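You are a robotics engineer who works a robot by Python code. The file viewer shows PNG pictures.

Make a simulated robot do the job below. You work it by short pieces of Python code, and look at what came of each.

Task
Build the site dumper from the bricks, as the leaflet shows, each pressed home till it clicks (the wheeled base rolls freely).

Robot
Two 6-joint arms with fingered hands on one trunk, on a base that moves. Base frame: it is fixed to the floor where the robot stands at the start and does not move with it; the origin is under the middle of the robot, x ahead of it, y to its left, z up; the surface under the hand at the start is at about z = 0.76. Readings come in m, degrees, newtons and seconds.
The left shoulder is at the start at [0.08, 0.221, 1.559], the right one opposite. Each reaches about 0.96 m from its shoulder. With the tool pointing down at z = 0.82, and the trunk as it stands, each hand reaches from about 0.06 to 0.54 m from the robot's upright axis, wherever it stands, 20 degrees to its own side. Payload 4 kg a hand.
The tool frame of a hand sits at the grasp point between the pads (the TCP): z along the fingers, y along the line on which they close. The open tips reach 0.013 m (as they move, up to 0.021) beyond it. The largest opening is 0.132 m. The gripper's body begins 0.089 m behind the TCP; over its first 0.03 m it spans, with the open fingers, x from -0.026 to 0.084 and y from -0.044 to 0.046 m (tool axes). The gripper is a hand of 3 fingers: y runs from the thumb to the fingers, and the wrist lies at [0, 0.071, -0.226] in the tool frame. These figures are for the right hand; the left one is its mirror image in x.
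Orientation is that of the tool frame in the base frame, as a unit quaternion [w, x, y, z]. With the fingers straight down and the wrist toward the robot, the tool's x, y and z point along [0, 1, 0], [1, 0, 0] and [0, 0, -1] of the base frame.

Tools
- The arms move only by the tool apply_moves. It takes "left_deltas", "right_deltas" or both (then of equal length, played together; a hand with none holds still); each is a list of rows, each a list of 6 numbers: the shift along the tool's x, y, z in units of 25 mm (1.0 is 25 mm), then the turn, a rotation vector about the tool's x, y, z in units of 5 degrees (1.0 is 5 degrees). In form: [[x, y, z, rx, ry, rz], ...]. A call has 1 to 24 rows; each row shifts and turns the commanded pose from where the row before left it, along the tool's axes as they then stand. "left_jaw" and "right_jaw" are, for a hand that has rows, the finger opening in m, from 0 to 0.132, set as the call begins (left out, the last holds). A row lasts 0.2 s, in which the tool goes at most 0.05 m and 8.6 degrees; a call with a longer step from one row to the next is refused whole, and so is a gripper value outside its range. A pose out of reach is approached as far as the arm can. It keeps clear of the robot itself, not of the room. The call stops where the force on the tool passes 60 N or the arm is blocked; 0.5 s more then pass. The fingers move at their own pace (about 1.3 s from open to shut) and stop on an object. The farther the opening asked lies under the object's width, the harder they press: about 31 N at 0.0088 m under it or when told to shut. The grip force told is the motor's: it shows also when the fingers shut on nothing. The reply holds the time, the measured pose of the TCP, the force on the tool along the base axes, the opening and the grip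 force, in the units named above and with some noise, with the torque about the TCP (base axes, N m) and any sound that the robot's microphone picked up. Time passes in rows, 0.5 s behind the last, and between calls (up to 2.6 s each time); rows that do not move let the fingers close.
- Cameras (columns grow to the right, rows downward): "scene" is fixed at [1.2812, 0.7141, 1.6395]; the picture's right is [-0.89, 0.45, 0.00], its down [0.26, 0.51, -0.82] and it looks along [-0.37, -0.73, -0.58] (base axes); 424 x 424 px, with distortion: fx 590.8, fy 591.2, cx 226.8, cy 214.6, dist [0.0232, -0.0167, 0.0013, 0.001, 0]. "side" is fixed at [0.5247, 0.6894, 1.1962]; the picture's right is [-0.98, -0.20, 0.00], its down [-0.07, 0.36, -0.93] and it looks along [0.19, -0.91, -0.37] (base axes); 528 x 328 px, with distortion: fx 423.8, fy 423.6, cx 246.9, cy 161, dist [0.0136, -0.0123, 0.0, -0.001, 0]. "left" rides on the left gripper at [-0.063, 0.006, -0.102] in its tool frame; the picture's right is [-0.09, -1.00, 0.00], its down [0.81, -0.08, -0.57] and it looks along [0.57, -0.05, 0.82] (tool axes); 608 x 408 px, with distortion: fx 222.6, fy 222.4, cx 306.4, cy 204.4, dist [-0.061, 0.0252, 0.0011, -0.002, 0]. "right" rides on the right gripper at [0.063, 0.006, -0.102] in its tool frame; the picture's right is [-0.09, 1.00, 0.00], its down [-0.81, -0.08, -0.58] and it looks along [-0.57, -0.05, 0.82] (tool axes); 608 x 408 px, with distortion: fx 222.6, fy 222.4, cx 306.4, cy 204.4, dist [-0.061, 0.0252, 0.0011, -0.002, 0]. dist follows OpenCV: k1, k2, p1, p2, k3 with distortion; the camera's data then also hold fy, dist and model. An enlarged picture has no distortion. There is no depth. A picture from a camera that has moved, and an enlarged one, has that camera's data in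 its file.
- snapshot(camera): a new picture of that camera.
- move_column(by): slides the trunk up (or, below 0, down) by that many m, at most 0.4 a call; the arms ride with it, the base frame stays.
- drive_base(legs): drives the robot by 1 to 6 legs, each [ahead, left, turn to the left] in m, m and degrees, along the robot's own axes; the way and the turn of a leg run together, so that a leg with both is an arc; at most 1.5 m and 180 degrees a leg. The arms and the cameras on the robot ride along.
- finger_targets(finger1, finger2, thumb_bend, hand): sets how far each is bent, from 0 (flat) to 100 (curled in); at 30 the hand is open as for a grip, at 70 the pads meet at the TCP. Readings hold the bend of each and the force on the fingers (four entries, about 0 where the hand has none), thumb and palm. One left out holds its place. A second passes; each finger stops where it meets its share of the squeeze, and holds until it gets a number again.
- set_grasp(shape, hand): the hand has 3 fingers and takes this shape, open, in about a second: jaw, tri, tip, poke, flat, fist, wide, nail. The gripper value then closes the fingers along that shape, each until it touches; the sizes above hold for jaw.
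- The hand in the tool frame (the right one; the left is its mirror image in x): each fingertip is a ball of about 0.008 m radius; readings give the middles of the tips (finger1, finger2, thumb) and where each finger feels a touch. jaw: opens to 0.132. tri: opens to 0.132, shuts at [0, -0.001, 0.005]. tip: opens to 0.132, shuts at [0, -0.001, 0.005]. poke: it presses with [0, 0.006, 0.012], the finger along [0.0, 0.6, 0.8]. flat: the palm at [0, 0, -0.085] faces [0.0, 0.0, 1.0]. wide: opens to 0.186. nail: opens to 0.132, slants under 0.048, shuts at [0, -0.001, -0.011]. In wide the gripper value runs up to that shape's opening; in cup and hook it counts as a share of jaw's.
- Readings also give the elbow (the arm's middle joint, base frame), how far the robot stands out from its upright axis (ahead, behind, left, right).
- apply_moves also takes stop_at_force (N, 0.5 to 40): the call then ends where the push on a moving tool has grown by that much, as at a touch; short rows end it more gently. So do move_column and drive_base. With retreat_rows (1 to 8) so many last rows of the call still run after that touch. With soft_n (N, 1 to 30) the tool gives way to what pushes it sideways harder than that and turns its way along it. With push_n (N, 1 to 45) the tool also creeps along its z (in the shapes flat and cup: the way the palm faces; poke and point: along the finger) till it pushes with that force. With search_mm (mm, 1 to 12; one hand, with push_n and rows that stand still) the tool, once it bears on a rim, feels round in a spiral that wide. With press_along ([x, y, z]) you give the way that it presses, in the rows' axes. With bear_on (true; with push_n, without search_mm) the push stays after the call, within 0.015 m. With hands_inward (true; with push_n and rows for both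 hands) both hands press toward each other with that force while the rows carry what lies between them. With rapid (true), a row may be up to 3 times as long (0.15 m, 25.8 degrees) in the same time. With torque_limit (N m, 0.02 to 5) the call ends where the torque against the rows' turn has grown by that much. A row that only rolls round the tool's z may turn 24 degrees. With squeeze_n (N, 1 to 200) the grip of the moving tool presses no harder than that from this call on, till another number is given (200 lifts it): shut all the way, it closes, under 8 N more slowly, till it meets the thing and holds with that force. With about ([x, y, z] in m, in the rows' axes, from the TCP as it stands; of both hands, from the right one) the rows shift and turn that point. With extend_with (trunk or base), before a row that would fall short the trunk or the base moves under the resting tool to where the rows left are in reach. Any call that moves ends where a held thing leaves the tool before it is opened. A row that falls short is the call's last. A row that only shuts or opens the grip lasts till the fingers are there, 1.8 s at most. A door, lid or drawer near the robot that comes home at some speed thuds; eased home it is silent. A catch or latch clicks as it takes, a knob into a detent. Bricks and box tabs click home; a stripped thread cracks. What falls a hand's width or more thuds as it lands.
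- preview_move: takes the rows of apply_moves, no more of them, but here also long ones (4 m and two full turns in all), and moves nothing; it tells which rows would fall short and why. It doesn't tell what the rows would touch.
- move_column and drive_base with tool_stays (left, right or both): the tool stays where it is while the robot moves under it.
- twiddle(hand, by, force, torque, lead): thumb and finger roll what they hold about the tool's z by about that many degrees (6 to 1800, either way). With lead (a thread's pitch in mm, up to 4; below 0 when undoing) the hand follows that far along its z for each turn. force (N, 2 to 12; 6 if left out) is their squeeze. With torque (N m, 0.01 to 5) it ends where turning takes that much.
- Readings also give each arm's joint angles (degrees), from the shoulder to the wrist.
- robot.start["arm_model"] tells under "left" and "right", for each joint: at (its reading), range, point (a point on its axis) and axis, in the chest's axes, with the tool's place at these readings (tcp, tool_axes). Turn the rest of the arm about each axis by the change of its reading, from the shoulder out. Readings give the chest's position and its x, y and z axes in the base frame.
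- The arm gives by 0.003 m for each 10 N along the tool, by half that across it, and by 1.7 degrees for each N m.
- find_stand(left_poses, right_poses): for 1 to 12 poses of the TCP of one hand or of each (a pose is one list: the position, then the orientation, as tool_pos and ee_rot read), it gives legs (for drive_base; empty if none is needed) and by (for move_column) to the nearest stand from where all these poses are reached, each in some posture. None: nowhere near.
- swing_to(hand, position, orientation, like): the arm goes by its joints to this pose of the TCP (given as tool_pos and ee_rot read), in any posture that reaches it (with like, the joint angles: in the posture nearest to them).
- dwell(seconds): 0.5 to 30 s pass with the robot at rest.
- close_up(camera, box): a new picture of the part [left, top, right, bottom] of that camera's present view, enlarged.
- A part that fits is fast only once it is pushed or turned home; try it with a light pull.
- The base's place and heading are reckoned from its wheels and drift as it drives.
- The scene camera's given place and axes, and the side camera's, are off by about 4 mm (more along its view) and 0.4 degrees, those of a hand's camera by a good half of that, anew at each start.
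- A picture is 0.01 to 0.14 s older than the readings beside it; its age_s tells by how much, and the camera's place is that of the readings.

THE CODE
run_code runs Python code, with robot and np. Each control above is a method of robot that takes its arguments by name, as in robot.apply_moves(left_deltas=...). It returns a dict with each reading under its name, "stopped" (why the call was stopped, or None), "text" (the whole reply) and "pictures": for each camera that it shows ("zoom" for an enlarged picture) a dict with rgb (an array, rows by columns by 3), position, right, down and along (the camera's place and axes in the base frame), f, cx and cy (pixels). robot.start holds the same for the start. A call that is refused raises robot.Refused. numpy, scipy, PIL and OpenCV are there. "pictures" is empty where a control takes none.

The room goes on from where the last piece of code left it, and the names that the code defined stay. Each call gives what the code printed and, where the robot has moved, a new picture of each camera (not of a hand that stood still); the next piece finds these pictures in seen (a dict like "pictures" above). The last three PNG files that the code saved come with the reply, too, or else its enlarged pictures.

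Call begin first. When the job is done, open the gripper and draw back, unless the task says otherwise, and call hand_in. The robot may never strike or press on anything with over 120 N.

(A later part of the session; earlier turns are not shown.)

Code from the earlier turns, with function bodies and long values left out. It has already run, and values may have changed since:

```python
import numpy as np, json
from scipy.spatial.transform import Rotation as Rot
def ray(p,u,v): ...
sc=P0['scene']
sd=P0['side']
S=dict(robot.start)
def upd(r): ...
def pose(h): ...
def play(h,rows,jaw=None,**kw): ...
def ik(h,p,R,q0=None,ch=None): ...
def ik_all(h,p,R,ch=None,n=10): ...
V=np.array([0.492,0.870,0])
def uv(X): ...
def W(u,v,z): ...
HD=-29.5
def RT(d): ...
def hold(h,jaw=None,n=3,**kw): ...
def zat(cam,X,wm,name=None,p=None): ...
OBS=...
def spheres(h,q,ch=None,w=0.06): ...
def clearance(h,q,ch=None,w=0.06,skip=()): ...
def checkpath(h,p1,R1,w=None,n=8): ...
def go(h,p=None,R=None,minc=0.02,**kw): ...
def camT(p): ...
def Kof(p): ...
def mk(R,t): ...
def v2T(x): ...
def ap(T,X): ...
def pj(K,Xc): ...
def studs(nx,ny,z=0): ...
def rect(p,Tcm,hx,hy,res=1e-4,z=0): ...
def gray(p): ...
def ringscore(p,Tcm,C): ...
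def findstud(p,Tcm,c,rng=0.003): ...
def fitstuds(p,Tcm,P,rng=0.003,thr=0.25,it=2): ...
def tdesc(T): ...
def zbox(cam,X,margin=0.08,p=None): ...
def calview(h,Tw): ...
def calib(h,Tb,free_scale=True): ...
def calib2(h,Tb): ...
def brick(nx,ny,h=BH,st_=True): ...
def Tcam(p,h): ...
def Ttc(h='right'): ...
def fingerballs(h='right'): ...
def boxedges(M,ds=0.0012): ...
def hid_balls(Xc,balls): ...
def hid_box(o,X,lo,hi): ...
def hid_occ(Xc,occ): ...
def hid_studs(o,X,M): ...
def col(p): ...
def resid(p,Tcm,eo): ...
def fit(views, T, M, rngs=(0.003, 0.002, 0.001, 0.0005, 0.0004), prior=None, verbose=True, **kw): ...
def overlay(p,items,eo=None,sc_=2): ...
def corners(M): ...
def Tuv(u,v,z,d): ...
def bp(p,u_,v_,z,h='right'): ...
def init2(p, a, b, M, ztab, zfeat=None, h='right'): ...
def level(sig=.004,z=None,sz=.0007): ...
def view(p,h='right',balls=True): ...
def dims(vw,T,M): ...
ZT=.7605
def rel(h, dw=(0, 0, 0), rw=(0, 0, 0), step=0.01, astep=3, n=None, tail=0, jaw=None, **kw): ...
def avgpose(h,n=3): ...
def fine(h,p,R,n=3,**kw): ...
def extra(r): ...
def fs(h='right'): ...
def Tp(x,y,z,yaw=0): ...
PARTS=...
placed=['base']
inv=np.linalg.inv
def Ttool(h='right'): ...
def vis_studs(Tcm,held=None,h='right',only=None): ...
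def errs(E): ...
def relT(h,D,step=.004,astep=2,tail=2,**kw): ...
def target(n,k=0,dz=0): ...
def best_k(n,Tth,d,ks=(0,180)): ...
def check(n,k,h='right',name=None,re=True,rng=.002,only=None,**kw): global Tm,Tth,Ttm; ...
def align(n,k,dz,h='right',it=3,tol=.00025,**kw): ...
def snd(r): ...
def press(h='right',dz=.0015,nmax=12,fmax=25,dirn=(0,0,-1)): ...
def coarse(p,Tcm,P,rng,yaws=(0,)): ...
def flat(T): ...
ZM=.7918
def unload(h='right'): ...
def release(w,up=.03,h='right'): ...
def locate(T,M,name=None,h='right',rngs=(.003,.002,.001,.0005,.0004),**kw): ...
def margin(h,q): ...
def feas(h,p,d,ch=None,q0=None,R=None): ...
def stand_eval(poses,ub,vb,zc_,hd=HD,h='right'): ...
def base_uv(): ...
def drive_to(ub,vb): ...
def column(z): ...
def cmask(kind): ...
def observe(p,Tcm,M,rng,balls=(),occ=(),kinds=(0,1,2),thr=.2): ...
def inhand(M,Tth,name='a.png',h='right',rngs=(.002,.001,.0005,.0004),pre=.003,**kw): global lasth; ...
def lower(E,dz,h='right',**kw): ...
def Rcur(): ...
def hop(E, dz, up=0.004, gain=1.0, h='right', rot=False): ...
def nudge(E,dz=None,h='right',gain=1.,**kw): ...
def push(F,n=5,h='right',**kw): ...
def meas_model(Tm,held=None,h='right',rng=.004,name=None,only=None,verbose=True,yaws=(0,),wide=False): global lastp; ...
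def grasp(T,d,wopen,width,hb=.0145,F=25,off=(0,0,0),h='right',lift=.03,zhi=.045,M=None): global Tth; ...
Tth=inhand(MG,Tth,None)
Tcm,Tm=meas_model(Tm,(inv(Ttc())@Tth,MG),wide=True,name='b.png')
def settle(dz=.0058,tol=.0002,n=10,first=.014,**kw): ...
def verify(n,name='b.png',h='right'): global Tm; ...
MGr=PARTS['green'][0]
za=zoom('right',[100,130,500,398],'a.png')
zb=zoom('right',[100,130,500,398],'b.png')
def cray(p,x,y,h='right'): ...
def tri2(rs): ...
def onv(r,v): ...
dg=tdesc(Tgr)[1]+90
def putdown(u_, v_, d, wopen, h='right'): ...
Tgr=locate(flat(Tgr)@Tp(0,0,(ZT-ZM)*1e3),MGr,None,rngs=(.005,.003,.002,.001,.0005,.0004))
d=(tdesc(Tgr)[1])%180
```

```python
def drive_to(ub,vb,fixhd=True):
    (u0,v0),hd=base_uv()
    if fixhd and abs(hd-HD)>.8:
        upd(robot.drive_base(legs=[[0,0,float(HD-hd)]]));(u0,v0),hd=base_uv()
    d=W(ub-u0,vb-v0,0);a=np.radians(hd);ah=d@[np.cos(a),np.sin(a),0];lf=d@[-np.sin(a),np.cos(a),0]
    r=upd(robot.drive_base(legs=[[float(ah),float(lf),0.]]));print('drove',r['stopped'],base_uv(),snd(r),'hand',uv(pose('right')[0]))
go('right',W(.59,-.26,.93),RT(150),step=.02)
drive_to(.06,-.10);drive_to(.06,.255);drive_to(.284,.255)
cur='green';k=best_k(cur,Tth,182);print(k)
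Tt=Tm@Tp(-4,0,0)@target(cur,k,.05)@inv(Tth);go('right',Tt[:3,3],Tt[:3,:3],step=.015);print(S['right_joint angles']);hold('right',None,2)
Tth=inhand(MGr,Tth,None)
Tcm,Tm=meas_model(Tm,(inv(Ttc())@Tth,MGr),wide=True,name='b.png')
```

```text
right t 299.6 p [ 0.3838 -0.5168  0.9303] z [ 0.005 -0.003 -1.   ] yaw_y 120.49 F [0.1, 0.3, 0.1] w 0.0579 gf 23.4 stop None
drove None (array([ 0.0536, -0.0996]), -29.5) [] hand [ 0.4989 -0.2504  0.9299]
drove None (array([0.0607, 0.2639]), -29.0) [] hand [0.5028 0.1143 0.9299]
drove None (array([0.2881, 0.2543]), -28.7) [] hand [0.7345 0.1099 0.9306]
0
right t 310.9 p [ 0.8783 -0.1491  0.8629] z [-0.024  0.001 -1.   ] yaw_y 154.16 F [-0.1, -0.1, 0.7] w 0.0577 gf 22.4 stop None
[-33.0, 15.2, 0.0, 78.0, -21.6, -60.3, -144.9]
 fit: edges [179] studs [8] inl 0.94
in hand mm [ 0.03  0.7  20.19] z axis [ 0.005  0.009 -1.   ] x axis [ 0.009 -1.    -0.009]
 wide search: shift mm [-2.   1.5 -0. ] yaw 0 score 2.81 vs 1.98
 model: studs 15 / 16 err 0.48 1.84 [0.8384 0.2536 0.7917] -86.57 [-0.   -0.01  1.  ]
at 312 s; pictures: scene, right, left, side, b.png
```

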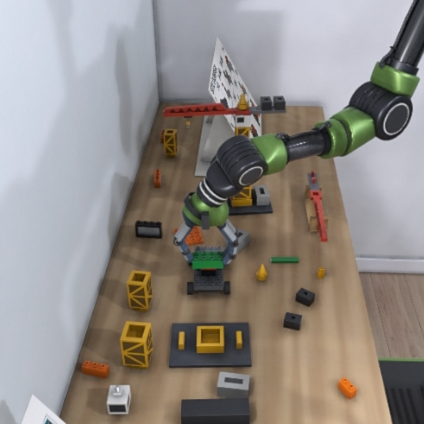

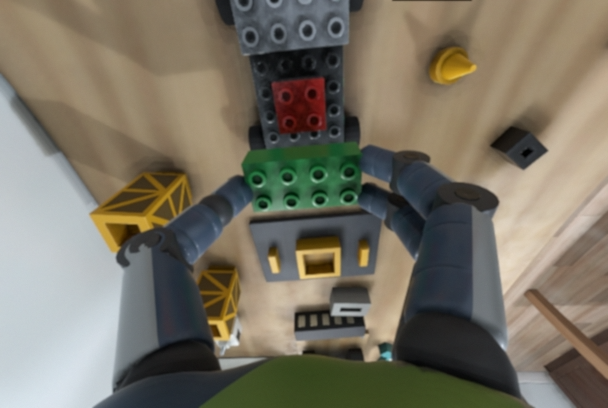

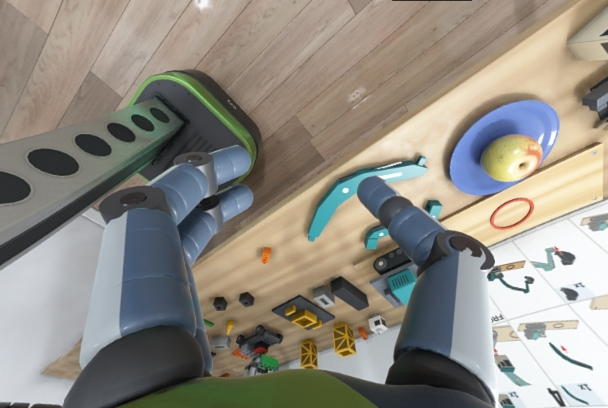

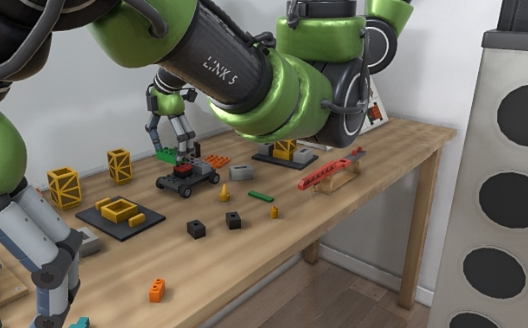

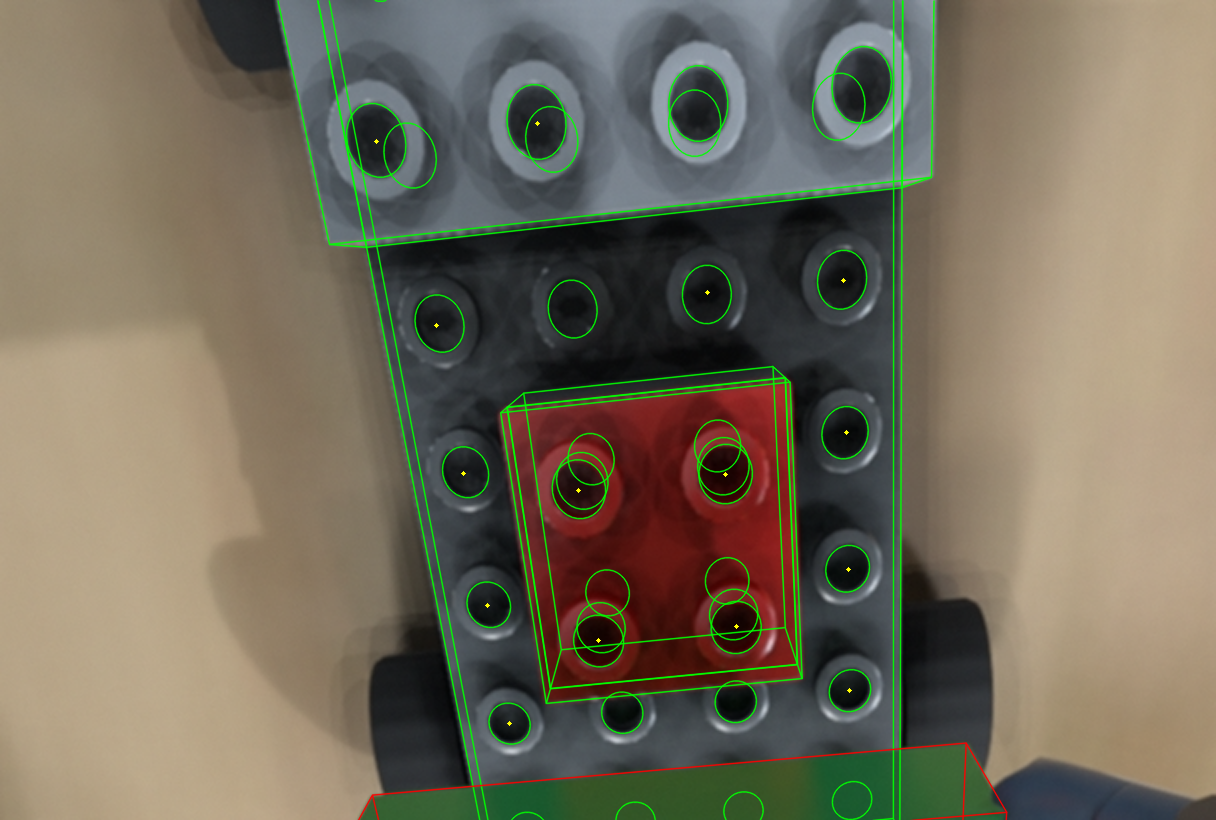

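```python
def approach(off,dzs=(.03,.009),**kw):
    E=check(cur,k,re=False,**kw)
    for dz in dzs:
        relT('right',Ttm@Tp(*off)@target(cur,k,dz)@inv(Tth),step=.005);E=check(cur,k,re=True,**kw)
    return E
E=approach((-3,0,0));fs()
relT('right',Ttm@Tp(-1,0,0)@target(cur,k,.0065)@inv(Tth),step=.002)
E=settle(first=0);E=check(cur,k,name='b.png');fs()
```

```text
model: studs 14 / 16 err 0.42 1.39 [0.8383 0.2536 0.7917] -86.6 [ 0.002 -0.01   1.   ] 
 brick vs seat: pos mm [ 1.02  0.67 49.77] rot deg [-0.68  0.3  -0.26]
 fit: edges [175] studs [8] inl 0.96
in hand mm [ 0.14  0.6  20.09] z axis [-0.     0.013 -1.   ] x axis [ 0.01  -1.    -0.013]
 model: studs 14 / 14 err 0.84 1.85 [0.8401 0.2536 0.7922] -86.48 [ 0.001 -0.006  1.   ] 
 brick vs seat: pos mm [-1.12  2.54 29.44] rot deg [ 0.04 -0.2   0.02]
 fit: edges [149] studs [8] inl 0.94
in hand mm [ 0.43  0.64 19.69] z axis [-0.003  0.011 -1.   ] x axis [ 0.01  -1.    -0.012]
 model: studs 11 / 12 err 0.79 2.16 [0.838  0.2529 0.7924] -86.73 [ 0.003 -0.002  1.   ] 
 brick vs seat: pos mm [ 1.49  2.36 10.49] rot deg [0.15 0.17 0.27]
  F [0.5, 0.1, 0.5] M [0.01, 0.05, 0.01] w 0.0577 gf 22.7 ff [11.2, 11.2, 0.1, 0.0, 22.3, 0.0] tips [[0.0115, 0.0364, 0.0049], [-0.0116, 0.0366, 0.0054], [0.0004, -0.0376, 0.0028]] uv [0.8385 0.3043 0.8223]
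 model: studs 8 / 10 err 0.29 0.78 [0.8373 0.2534 0.7924] -86.28 [0.01  0.001 1.   ] FEW STUDS!
 brick vs seat: pos mm [-1.23  0.72  6.62] rot deg [ 0.42 -0.13 -0.17]
 model: studs 11 / 12 err 0.62 1.65 [0.8377 0.2527 0.7926] -86.3 [0.006 0.002 1.   ] 
 brick vs seat: pos mm [0.56 0.53 5.9 ] rot deg [ 0.47  0.02 -0.1 ]
 model: studs 9 / 11 err 0.6 1.01 [0.8389 0.2514 0.7932] -86.28 [0.008 0.004 1.   ] 
 brick vs seat: pos mm [ 0.04 -0.28  5.36] rot deg [ 0.47 -0.1  -0.18]
 model: studs 9 / 10 err 0.46 0.9 [0.8389 0.2514 0.7931] -86.31 [0.008 0.005 1.   ] 
 brick vs seat: pos mm [-0.19 -0.1   5.84] rot deg [ 0.49 -0.07 -0.15]
 model: studs 9 / 10 err 0.56 0.96 [0.8389 0.2514 0.7932] -86.31 [0.007 0.004 1.   ] 
 brick vs seat: pos mm [-0.13 -0.08  5.75] rot deg [ 0.43 -0.06 -0.16]
 fit: edges [143] studs [8] inl 0.96
in hand mm [ 0.35  0.55 19.83] z axis [-0.005  0.015 -1.   ] x axis [ 0.011 -1.    -0.015]
 model: studs 9 / 10 err 0.5 1.04 [0.8389 0.2514 0.7931] -86.31 [0.008 0.004 1.   ] 
 brick vs seat: pos mm [-0.04 -0.01  5.72] rot deg [ 0.35 -0.28 -0.22]
  F [0.3, 0.5, -0.5] M [-0.02, -0.03, -0.02] w 0.0577 gf 22.8 ff [11.1, 11.3, 0.0, 0.1, 22.4, 0.0] tips [[0.0115, 0.0364, 0.0049], [-0.0116, 0.0366, 0.0054], [0.0004, -0.0376, 0.0028]] uv [0.8359 0.3015 0.8181]
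at 319 s; pictures: scene, right, side, a.png, b.png
```

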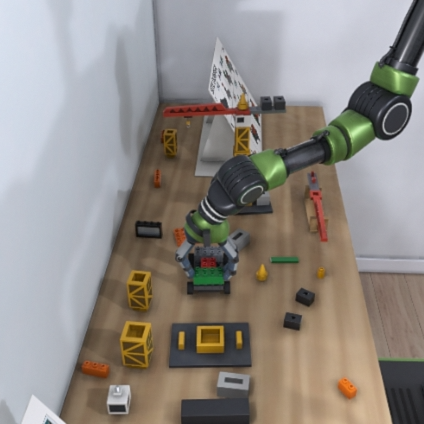

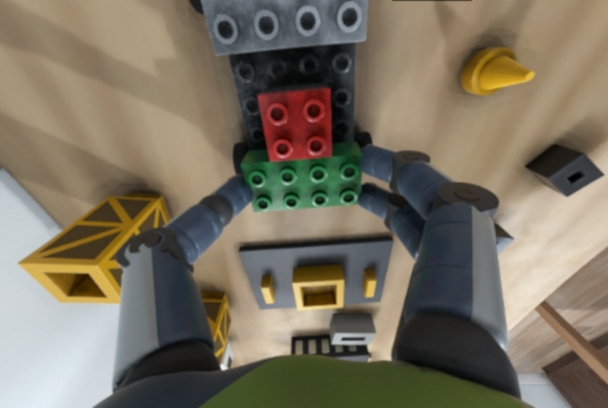

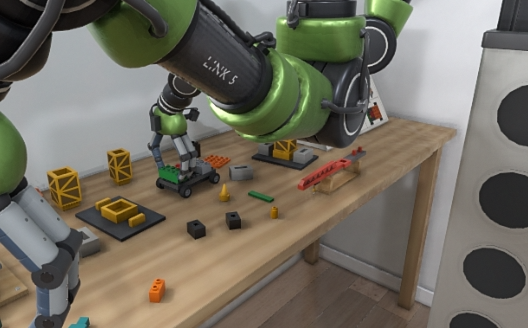

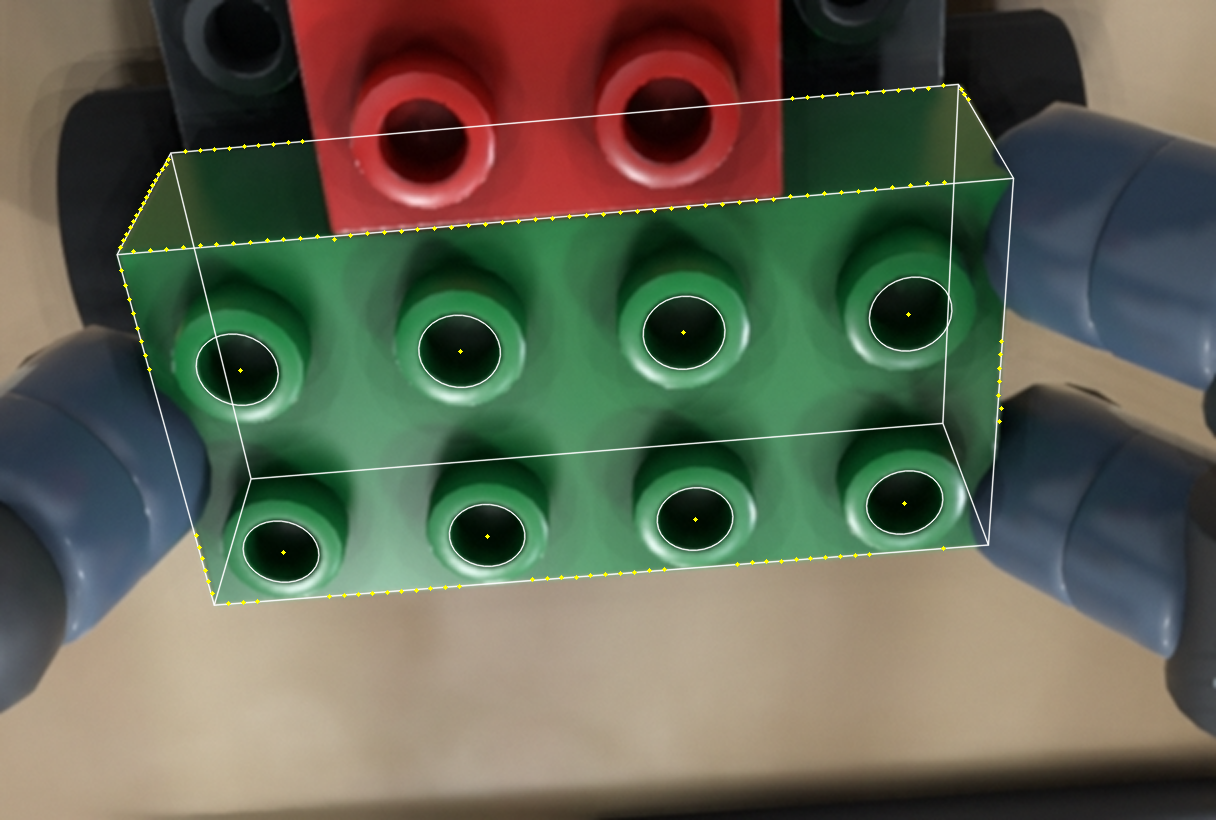

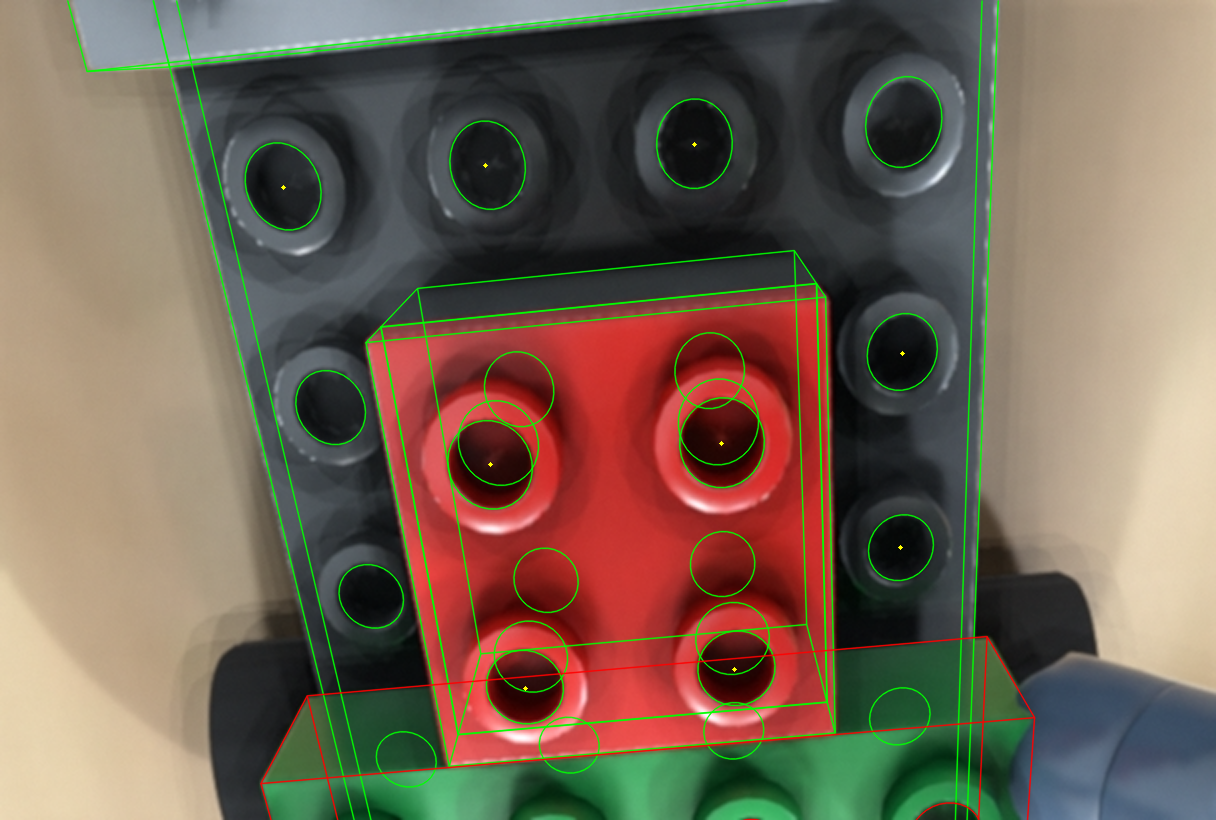

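```python
r=push(4);E=check(cur,k)
if E[2,3]<.0038:
  for F in(18,24,30):
    r=push(F,10);E=check(cur,k,name='b.png');fs()
    if 'click' in r['text'] or abs(Tm[2,2])<.999: break
```

```text
push 4 z 0.8147 F [-1.5, 0.8, 4.0] w 0.0577 []
 fit: edges [119] studs [8] inl 0.95
in hand mm [ 0.46  0.68 19.41] z axis [-0.009  0.012 -1.   ] x axis [ 0.011 -1.    -0.012]
 model: studs 10 / 10 err 0.67 2.23 [0.8384 0.2543 0.7913] -86.18 [0.005 0.001 1.   ] 
 brick vs seat: pos mm [ 0.25 -0.07  3.27] rot deg [ 0.01 -0.17 -0.29]
push 18 z 0.8142 F [-1.3, 0.0, 16.7] w 0.0582 []
 fit: edges [123] studs [8] inl 0.94
in hand mm [ 0.49  1.49 18.32] z axis [-0.011  0.016 -1.   ] x axis [ 0.011 -1.    -0.016]
 model: studs 9 / 10 err 0.46 1.07 [0.8389 0.253  0.7934] -86.12 [0.01  0.003 1.   ] 
 brick vs seat: pos mm [ 0.41 -0.01  2.71] rot deg [ 0.15 -0.64 -0.38]
  F [-1.3, 0.0, 16.7] M [0.0, 0.13, -0.01] w 0.0582 gf 23.8 ff [13.5, 13.4, 0.0, 0.0, 25.1, 0.1] tips [[0.0126, 0.0377, 0.0048], [-0.0121, 0.0375, 0.0039], [-0.0005, -0.0363, 0.0034]] uv [0.8369 0.3026 0.8142]
push 24 z 0.8093 F [-3.1, 1.2, 24.5] w 0.0583 ['heard: click']
 fit: edges [119] studs [8] inl 0.94
in hand mm [ 0.69  2.12 17.43] z axis [-0.017  0.01  -1.   ] x axis [ 0.01 -1.   -0.01]
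 model: studs 9 / 10 err 0.53 1.1 [0.8387 0.2555 0.7931] -86.08 [0.008 0.002 1.   ] 
 brick vs seat: pos mm [ 0.32 -0.16  0.2 ] rot deg [-0.19 -0.28 -0.34]
  F [-3.1, 1.2, 24.5] M [0.09, 0.23, -0.03] w 0.0583 gf 24.2 ff [14.4, 14.4, 0.0, 0.0, 26.0, 0.0] tips [[0.0118, 0.0383, 0.0045], [-0.0121, 0.0375, 0.0039], [-0.0005, -0.0363, 0.0034]] uv [0.8379 0.3038 0.8093]
at 325 s; pictures: scene, right, side, a.png, b.png
```

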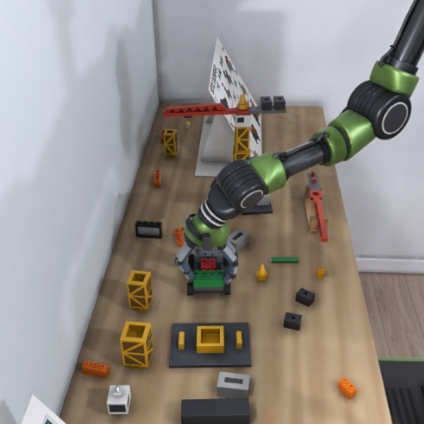

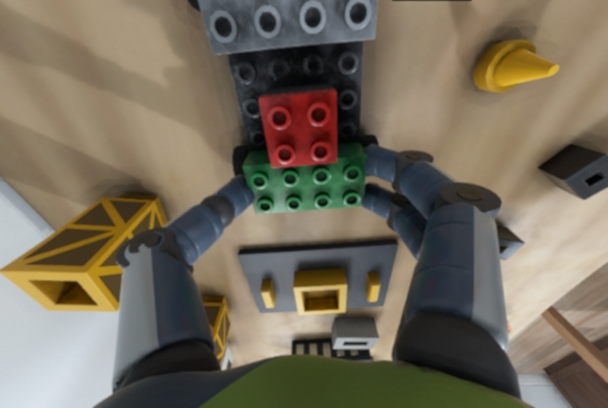

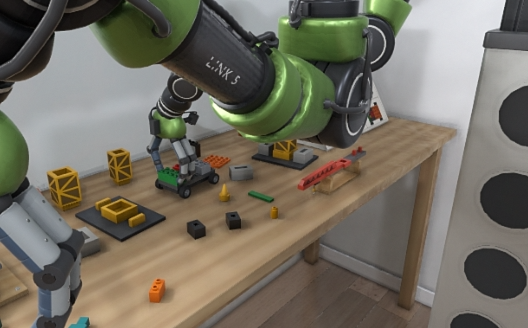

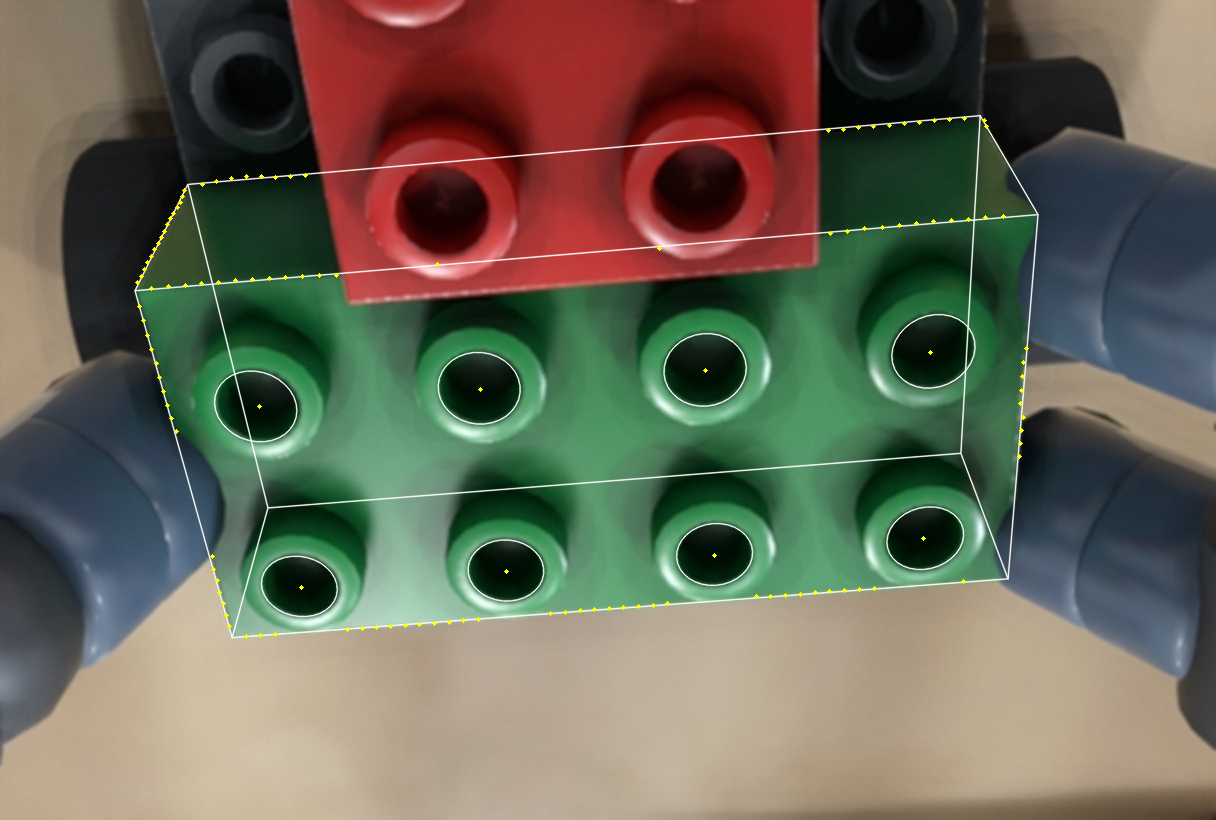

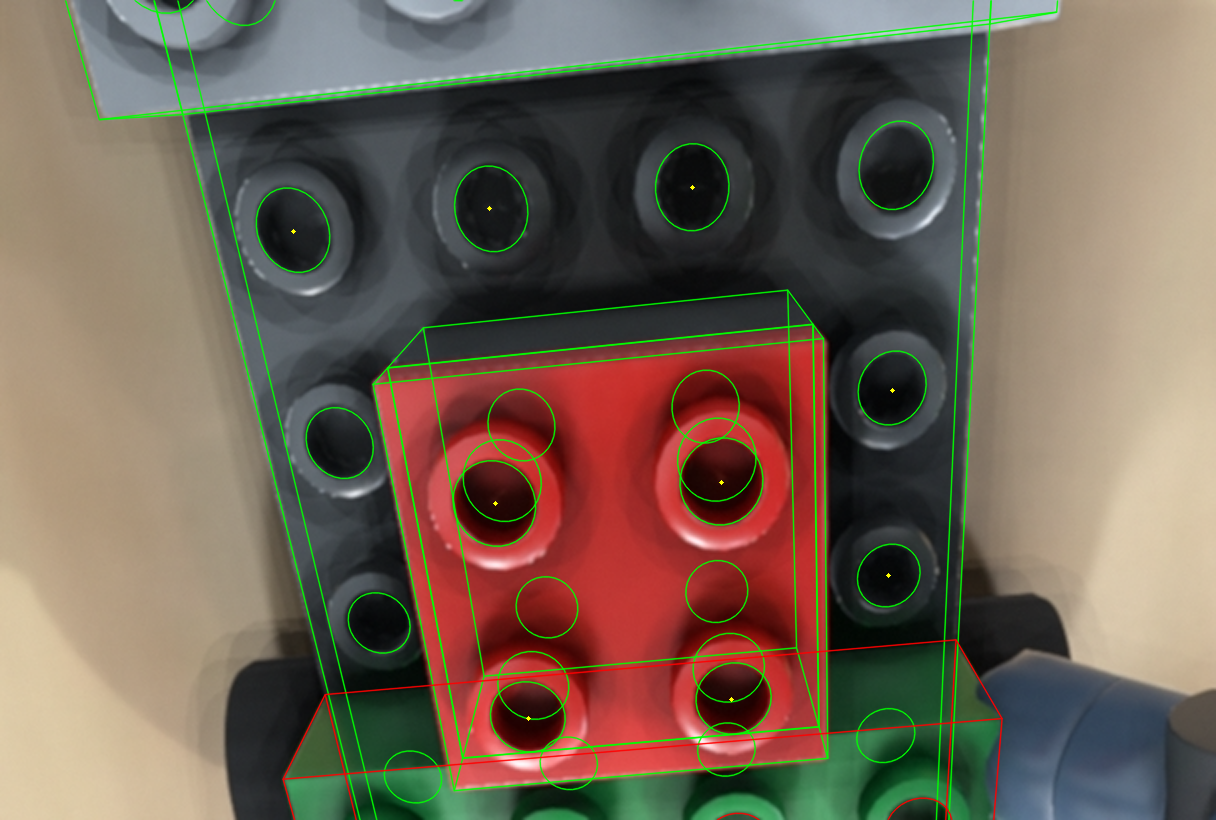

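```python
release(.08,.04);placed.append('green');verify('green',None)
OBS['window']=([.96,.09,.76],[1.03,.12,.805])
go('right',W(.85,.24,.87),RT(130));go('right',W(.90,.115,.84),RT(100));hold('right',None,2);print(S['right_joint angles'])
pk=zat('right',W(.91,.105,.77),.24,'c.png')
```

```text
released [-0.7, 0.3, 0.1] []
[]
 wide search: shift mm [ 3.5 -1.5  0. ] yaw 0 score 4.58 vs 2.36
 model: studs 14 / 14 err 0.76 1.75 [0.8373 0.2531 0.7926] -85.93 [0.005 0.004 1.   ] 
 VERIFY green (height over seat, sideways) mm per stud: [(-0.3, 0.0), (0.1, 0.1), (0.1, 0.1), (0.1, 0.1), (0.0, 0.1), (0.2, 0.1), (0.0, 0.2), (0.3, 0.2)]
right t 333.6 p [ 0.8579 -0.2086  0.8709] z [-0.002 -0.    -1.   ] yaw_y 100.33 F [0.3, -0.1, -0.4] w 0.0789 gf 0.2 stop None
right t 335.1 p [ 0.8409 -0.3432  0.8394] z [ 0.     0.002 -1.   ] yaw_y 70.55 F [-0.1, 0.6, -0.5] w 0.0789 gf 0.2 stop None
[-15.4, 26.1, 0.0, 57.7, -39.7, -89.0, -81.3]
at 336 s; pictures: scene, right, side, a.png, c.png
```

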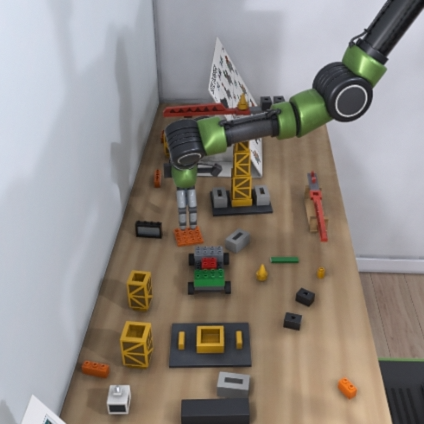

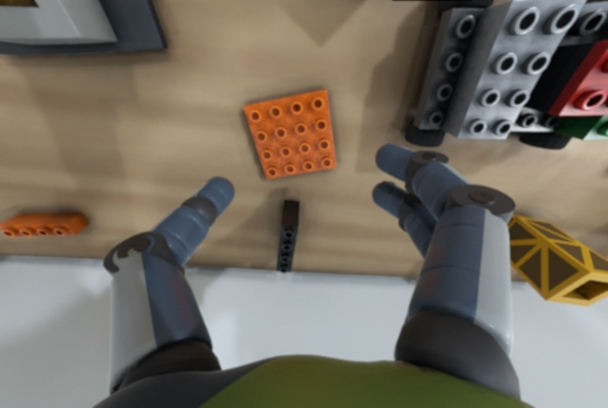

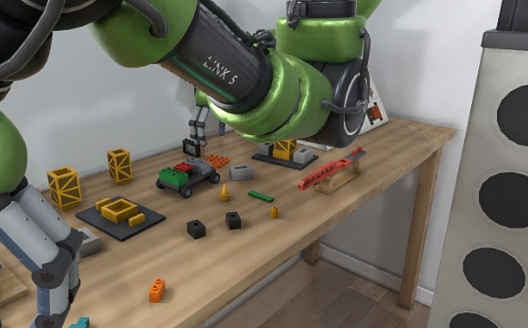

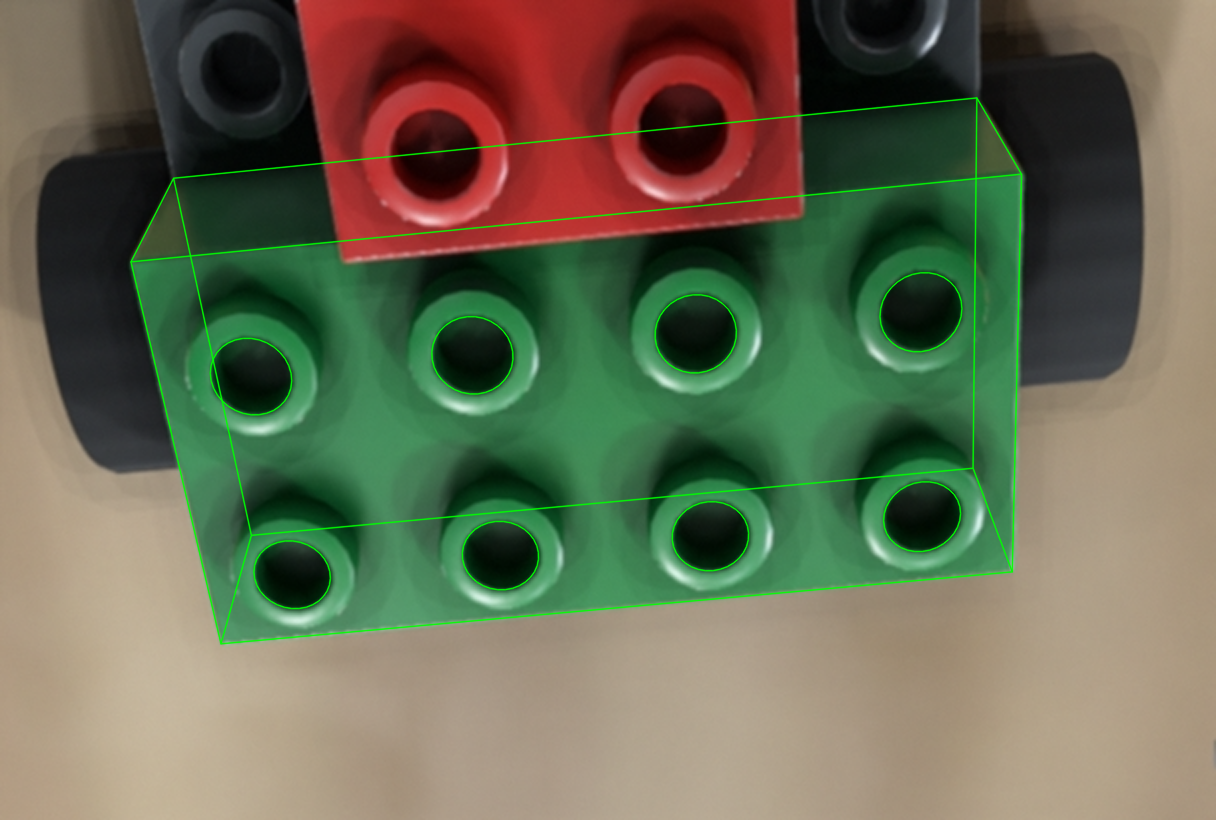

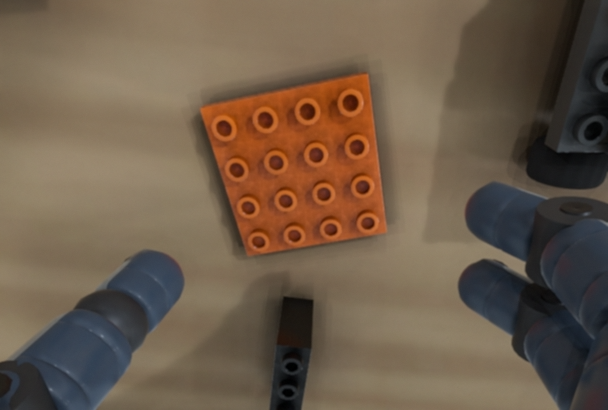

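```python
MP=PARTS['plate'][0]
Tpl=locate(init2(pk,((224+258)/2,(127+241)/2),((350+368)/2,(102+222)/2),MP,ZT),MP,'b.png');d=tdesc(Tpl)[1];c=Tpl[:3,3]
print(ik('right',c+[0,0,.014],RT(d))[0].round(0))
hold('right',.074,4,squeeze_n=200)
go('right',c+[0,0,.045],RT(d),minc=.01);fine('right',c+[0,0,.022],RT(d));fs()
r=push(2.5,6);fs()
Tpl=locate(Tpl,MP,None);print('plate in tool',(inv(Ttool())@Tpl)[:3,3]*1e3)
```

```text
fit: edges [270] studs [16] inl 0.9
located [0.8977 0.1049 0.7604] 105.27 [-0.002  0.004  1.   ]
[-14.  30.   0.  40. -42. -75. -77.]
right t 338.0 p [ 0.8324 -0.3504  0.8072] z [ 0.004 -0.    -1.   ] yaw_y 75.86 F [-0.3, 0.0, 0.1] w 0.0743 gf 0.0 stop None
  F [0.4, -0.3, 0.4] M [-0.02, 0.07, 0.0] w 0.0743 gf 0.0 ff [0.1, 0.1, 0.0, 0.0, 0.0, 0.1] tips [[0.0114, 0.0444, 0.0046], [-0.0119, 0.0449, 0.0068], [0.0001, -0.0462, 0.0039]] uv [0.8968 0.103  0.7816]
push 2.5 z 0.7764 F [-0.4, 0.1, 0.3] w 0.0743 []
  F [-0.4, 0.1, 0.3] M [0.0, 0.0, 0.04] w 0.0743 gf 0.2 ff [0.0, 0.0, 0.1, 0.1, 0.0, 0.0] tips [[0.0114, 0.0444, 0.0046], [-0.0119, 0.0449, 0.0068], [0.0001, -0.0462, 0.0039]] uv [0.8958 0.103  0.7764]
 fit: edges [248] studs [16] inl 0.89
located [0.8985 0.1044 0.7606] 105.17 [0.005 0.002 1.   ]
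plate in tool [-2.8739  0.6295 15.8146]
at 342 s; pictures: scene, right, side, b.png
```

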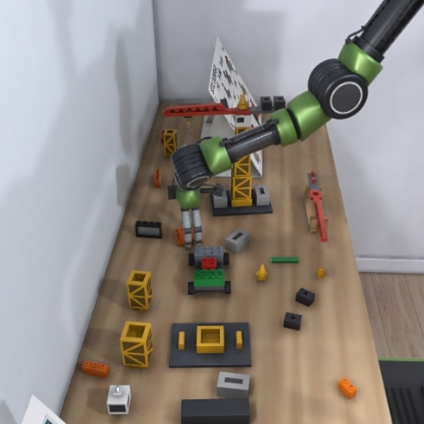

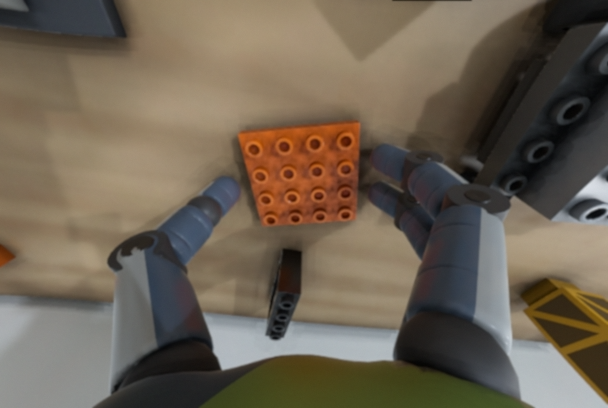

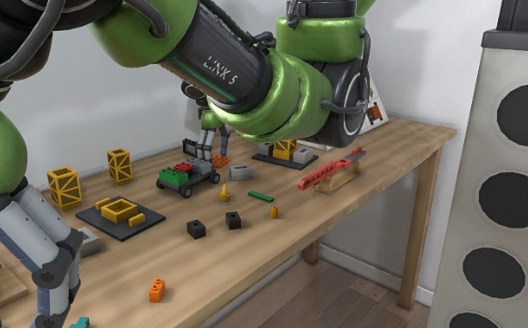

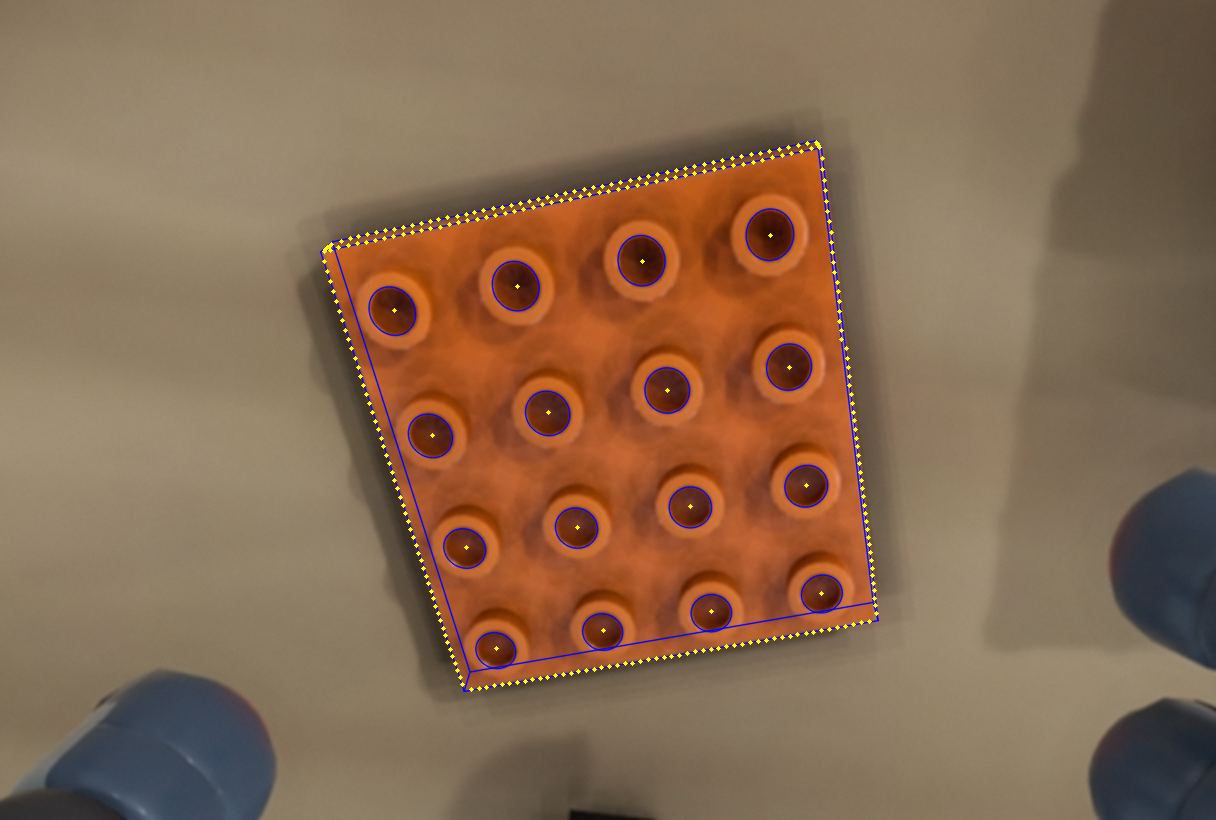

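```python
play('right',[[-.0027/.025,0,-.002/.025,0,0,0]]+[[0]*6]*2)
r=push(3,8);fs()
Tth=inv(Ttool())@Tpl
r=hold('right',0.045,8,push_n=3,squeeze_n=8);fs();print(snd(r))
Tth=inhand(MP,Tth,'b.png')
r=rel('right',[0,0,.008],step=.004,tail=2);fs();print(snd(r))
Tth=inhand(MP,Tth,'a.png')
```

```text
push 3 z 0.7731 F [-1.2, 0.6, 4.5] w 0.0737 []
  F [-1.2, 0.6, 4.5] M [0.19, -0.04, 0.06] w 0.0737 gf 0.0 ff [0.8, 3.4, 0.0, 0.0, 0.0, 0.1] tips [[0.0114, 0.0444, 0.0046], [-0.0122, 0.0448, 0.0049], [0.0001, -0.0462, 0.0039]] uv [0.8993 0.1045 0.7731]
  F [0.5, 0.1, 3.7] M [0.03, -0.03, -0.02] w 0.057 gf 4.9 ff [3.0, 2.1, 0.0, 0.0, 3.8, 0.0] tips [[0.0126, 0.0369, 0.0048], [-0.0124, 0.0366, 0.0054], [-0.0007, -0.0364, 0.0034]] uv [0.9002 0.105  0.7751]
[]
 fit: edges [205] studs [16] inl 0.87
in hand mm [ 1.34  0.68 14.5 ] z axis [ 0.003  0.004 -1.   ] x axis [-0.003  1.     0.004]
  F [0.3, 0.0, 3.6] M [0.04, 0.0, -0.03] w 0.0414 gf 1.7 ff [1.7, 0.2, 0.0, 0.1, 1.4, 0.0] tips [[0.0119, 0.0292, 0.0044], [-0.012, 0.0282, 0.005], [0.0003, -0.0276, 0.0045]] uv [0.8989 0.1037 0.7813]
[]
 fit: edges [128] studs [11] inl 0.85
in hand mm [ 1.36 -1.19 20.8 ] z axis [ 0.03   0.004 -1.   ] x axis [0.04  0.999 0.005]
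at 348 s; pictures: scene, right, side, b.png, a.png
```

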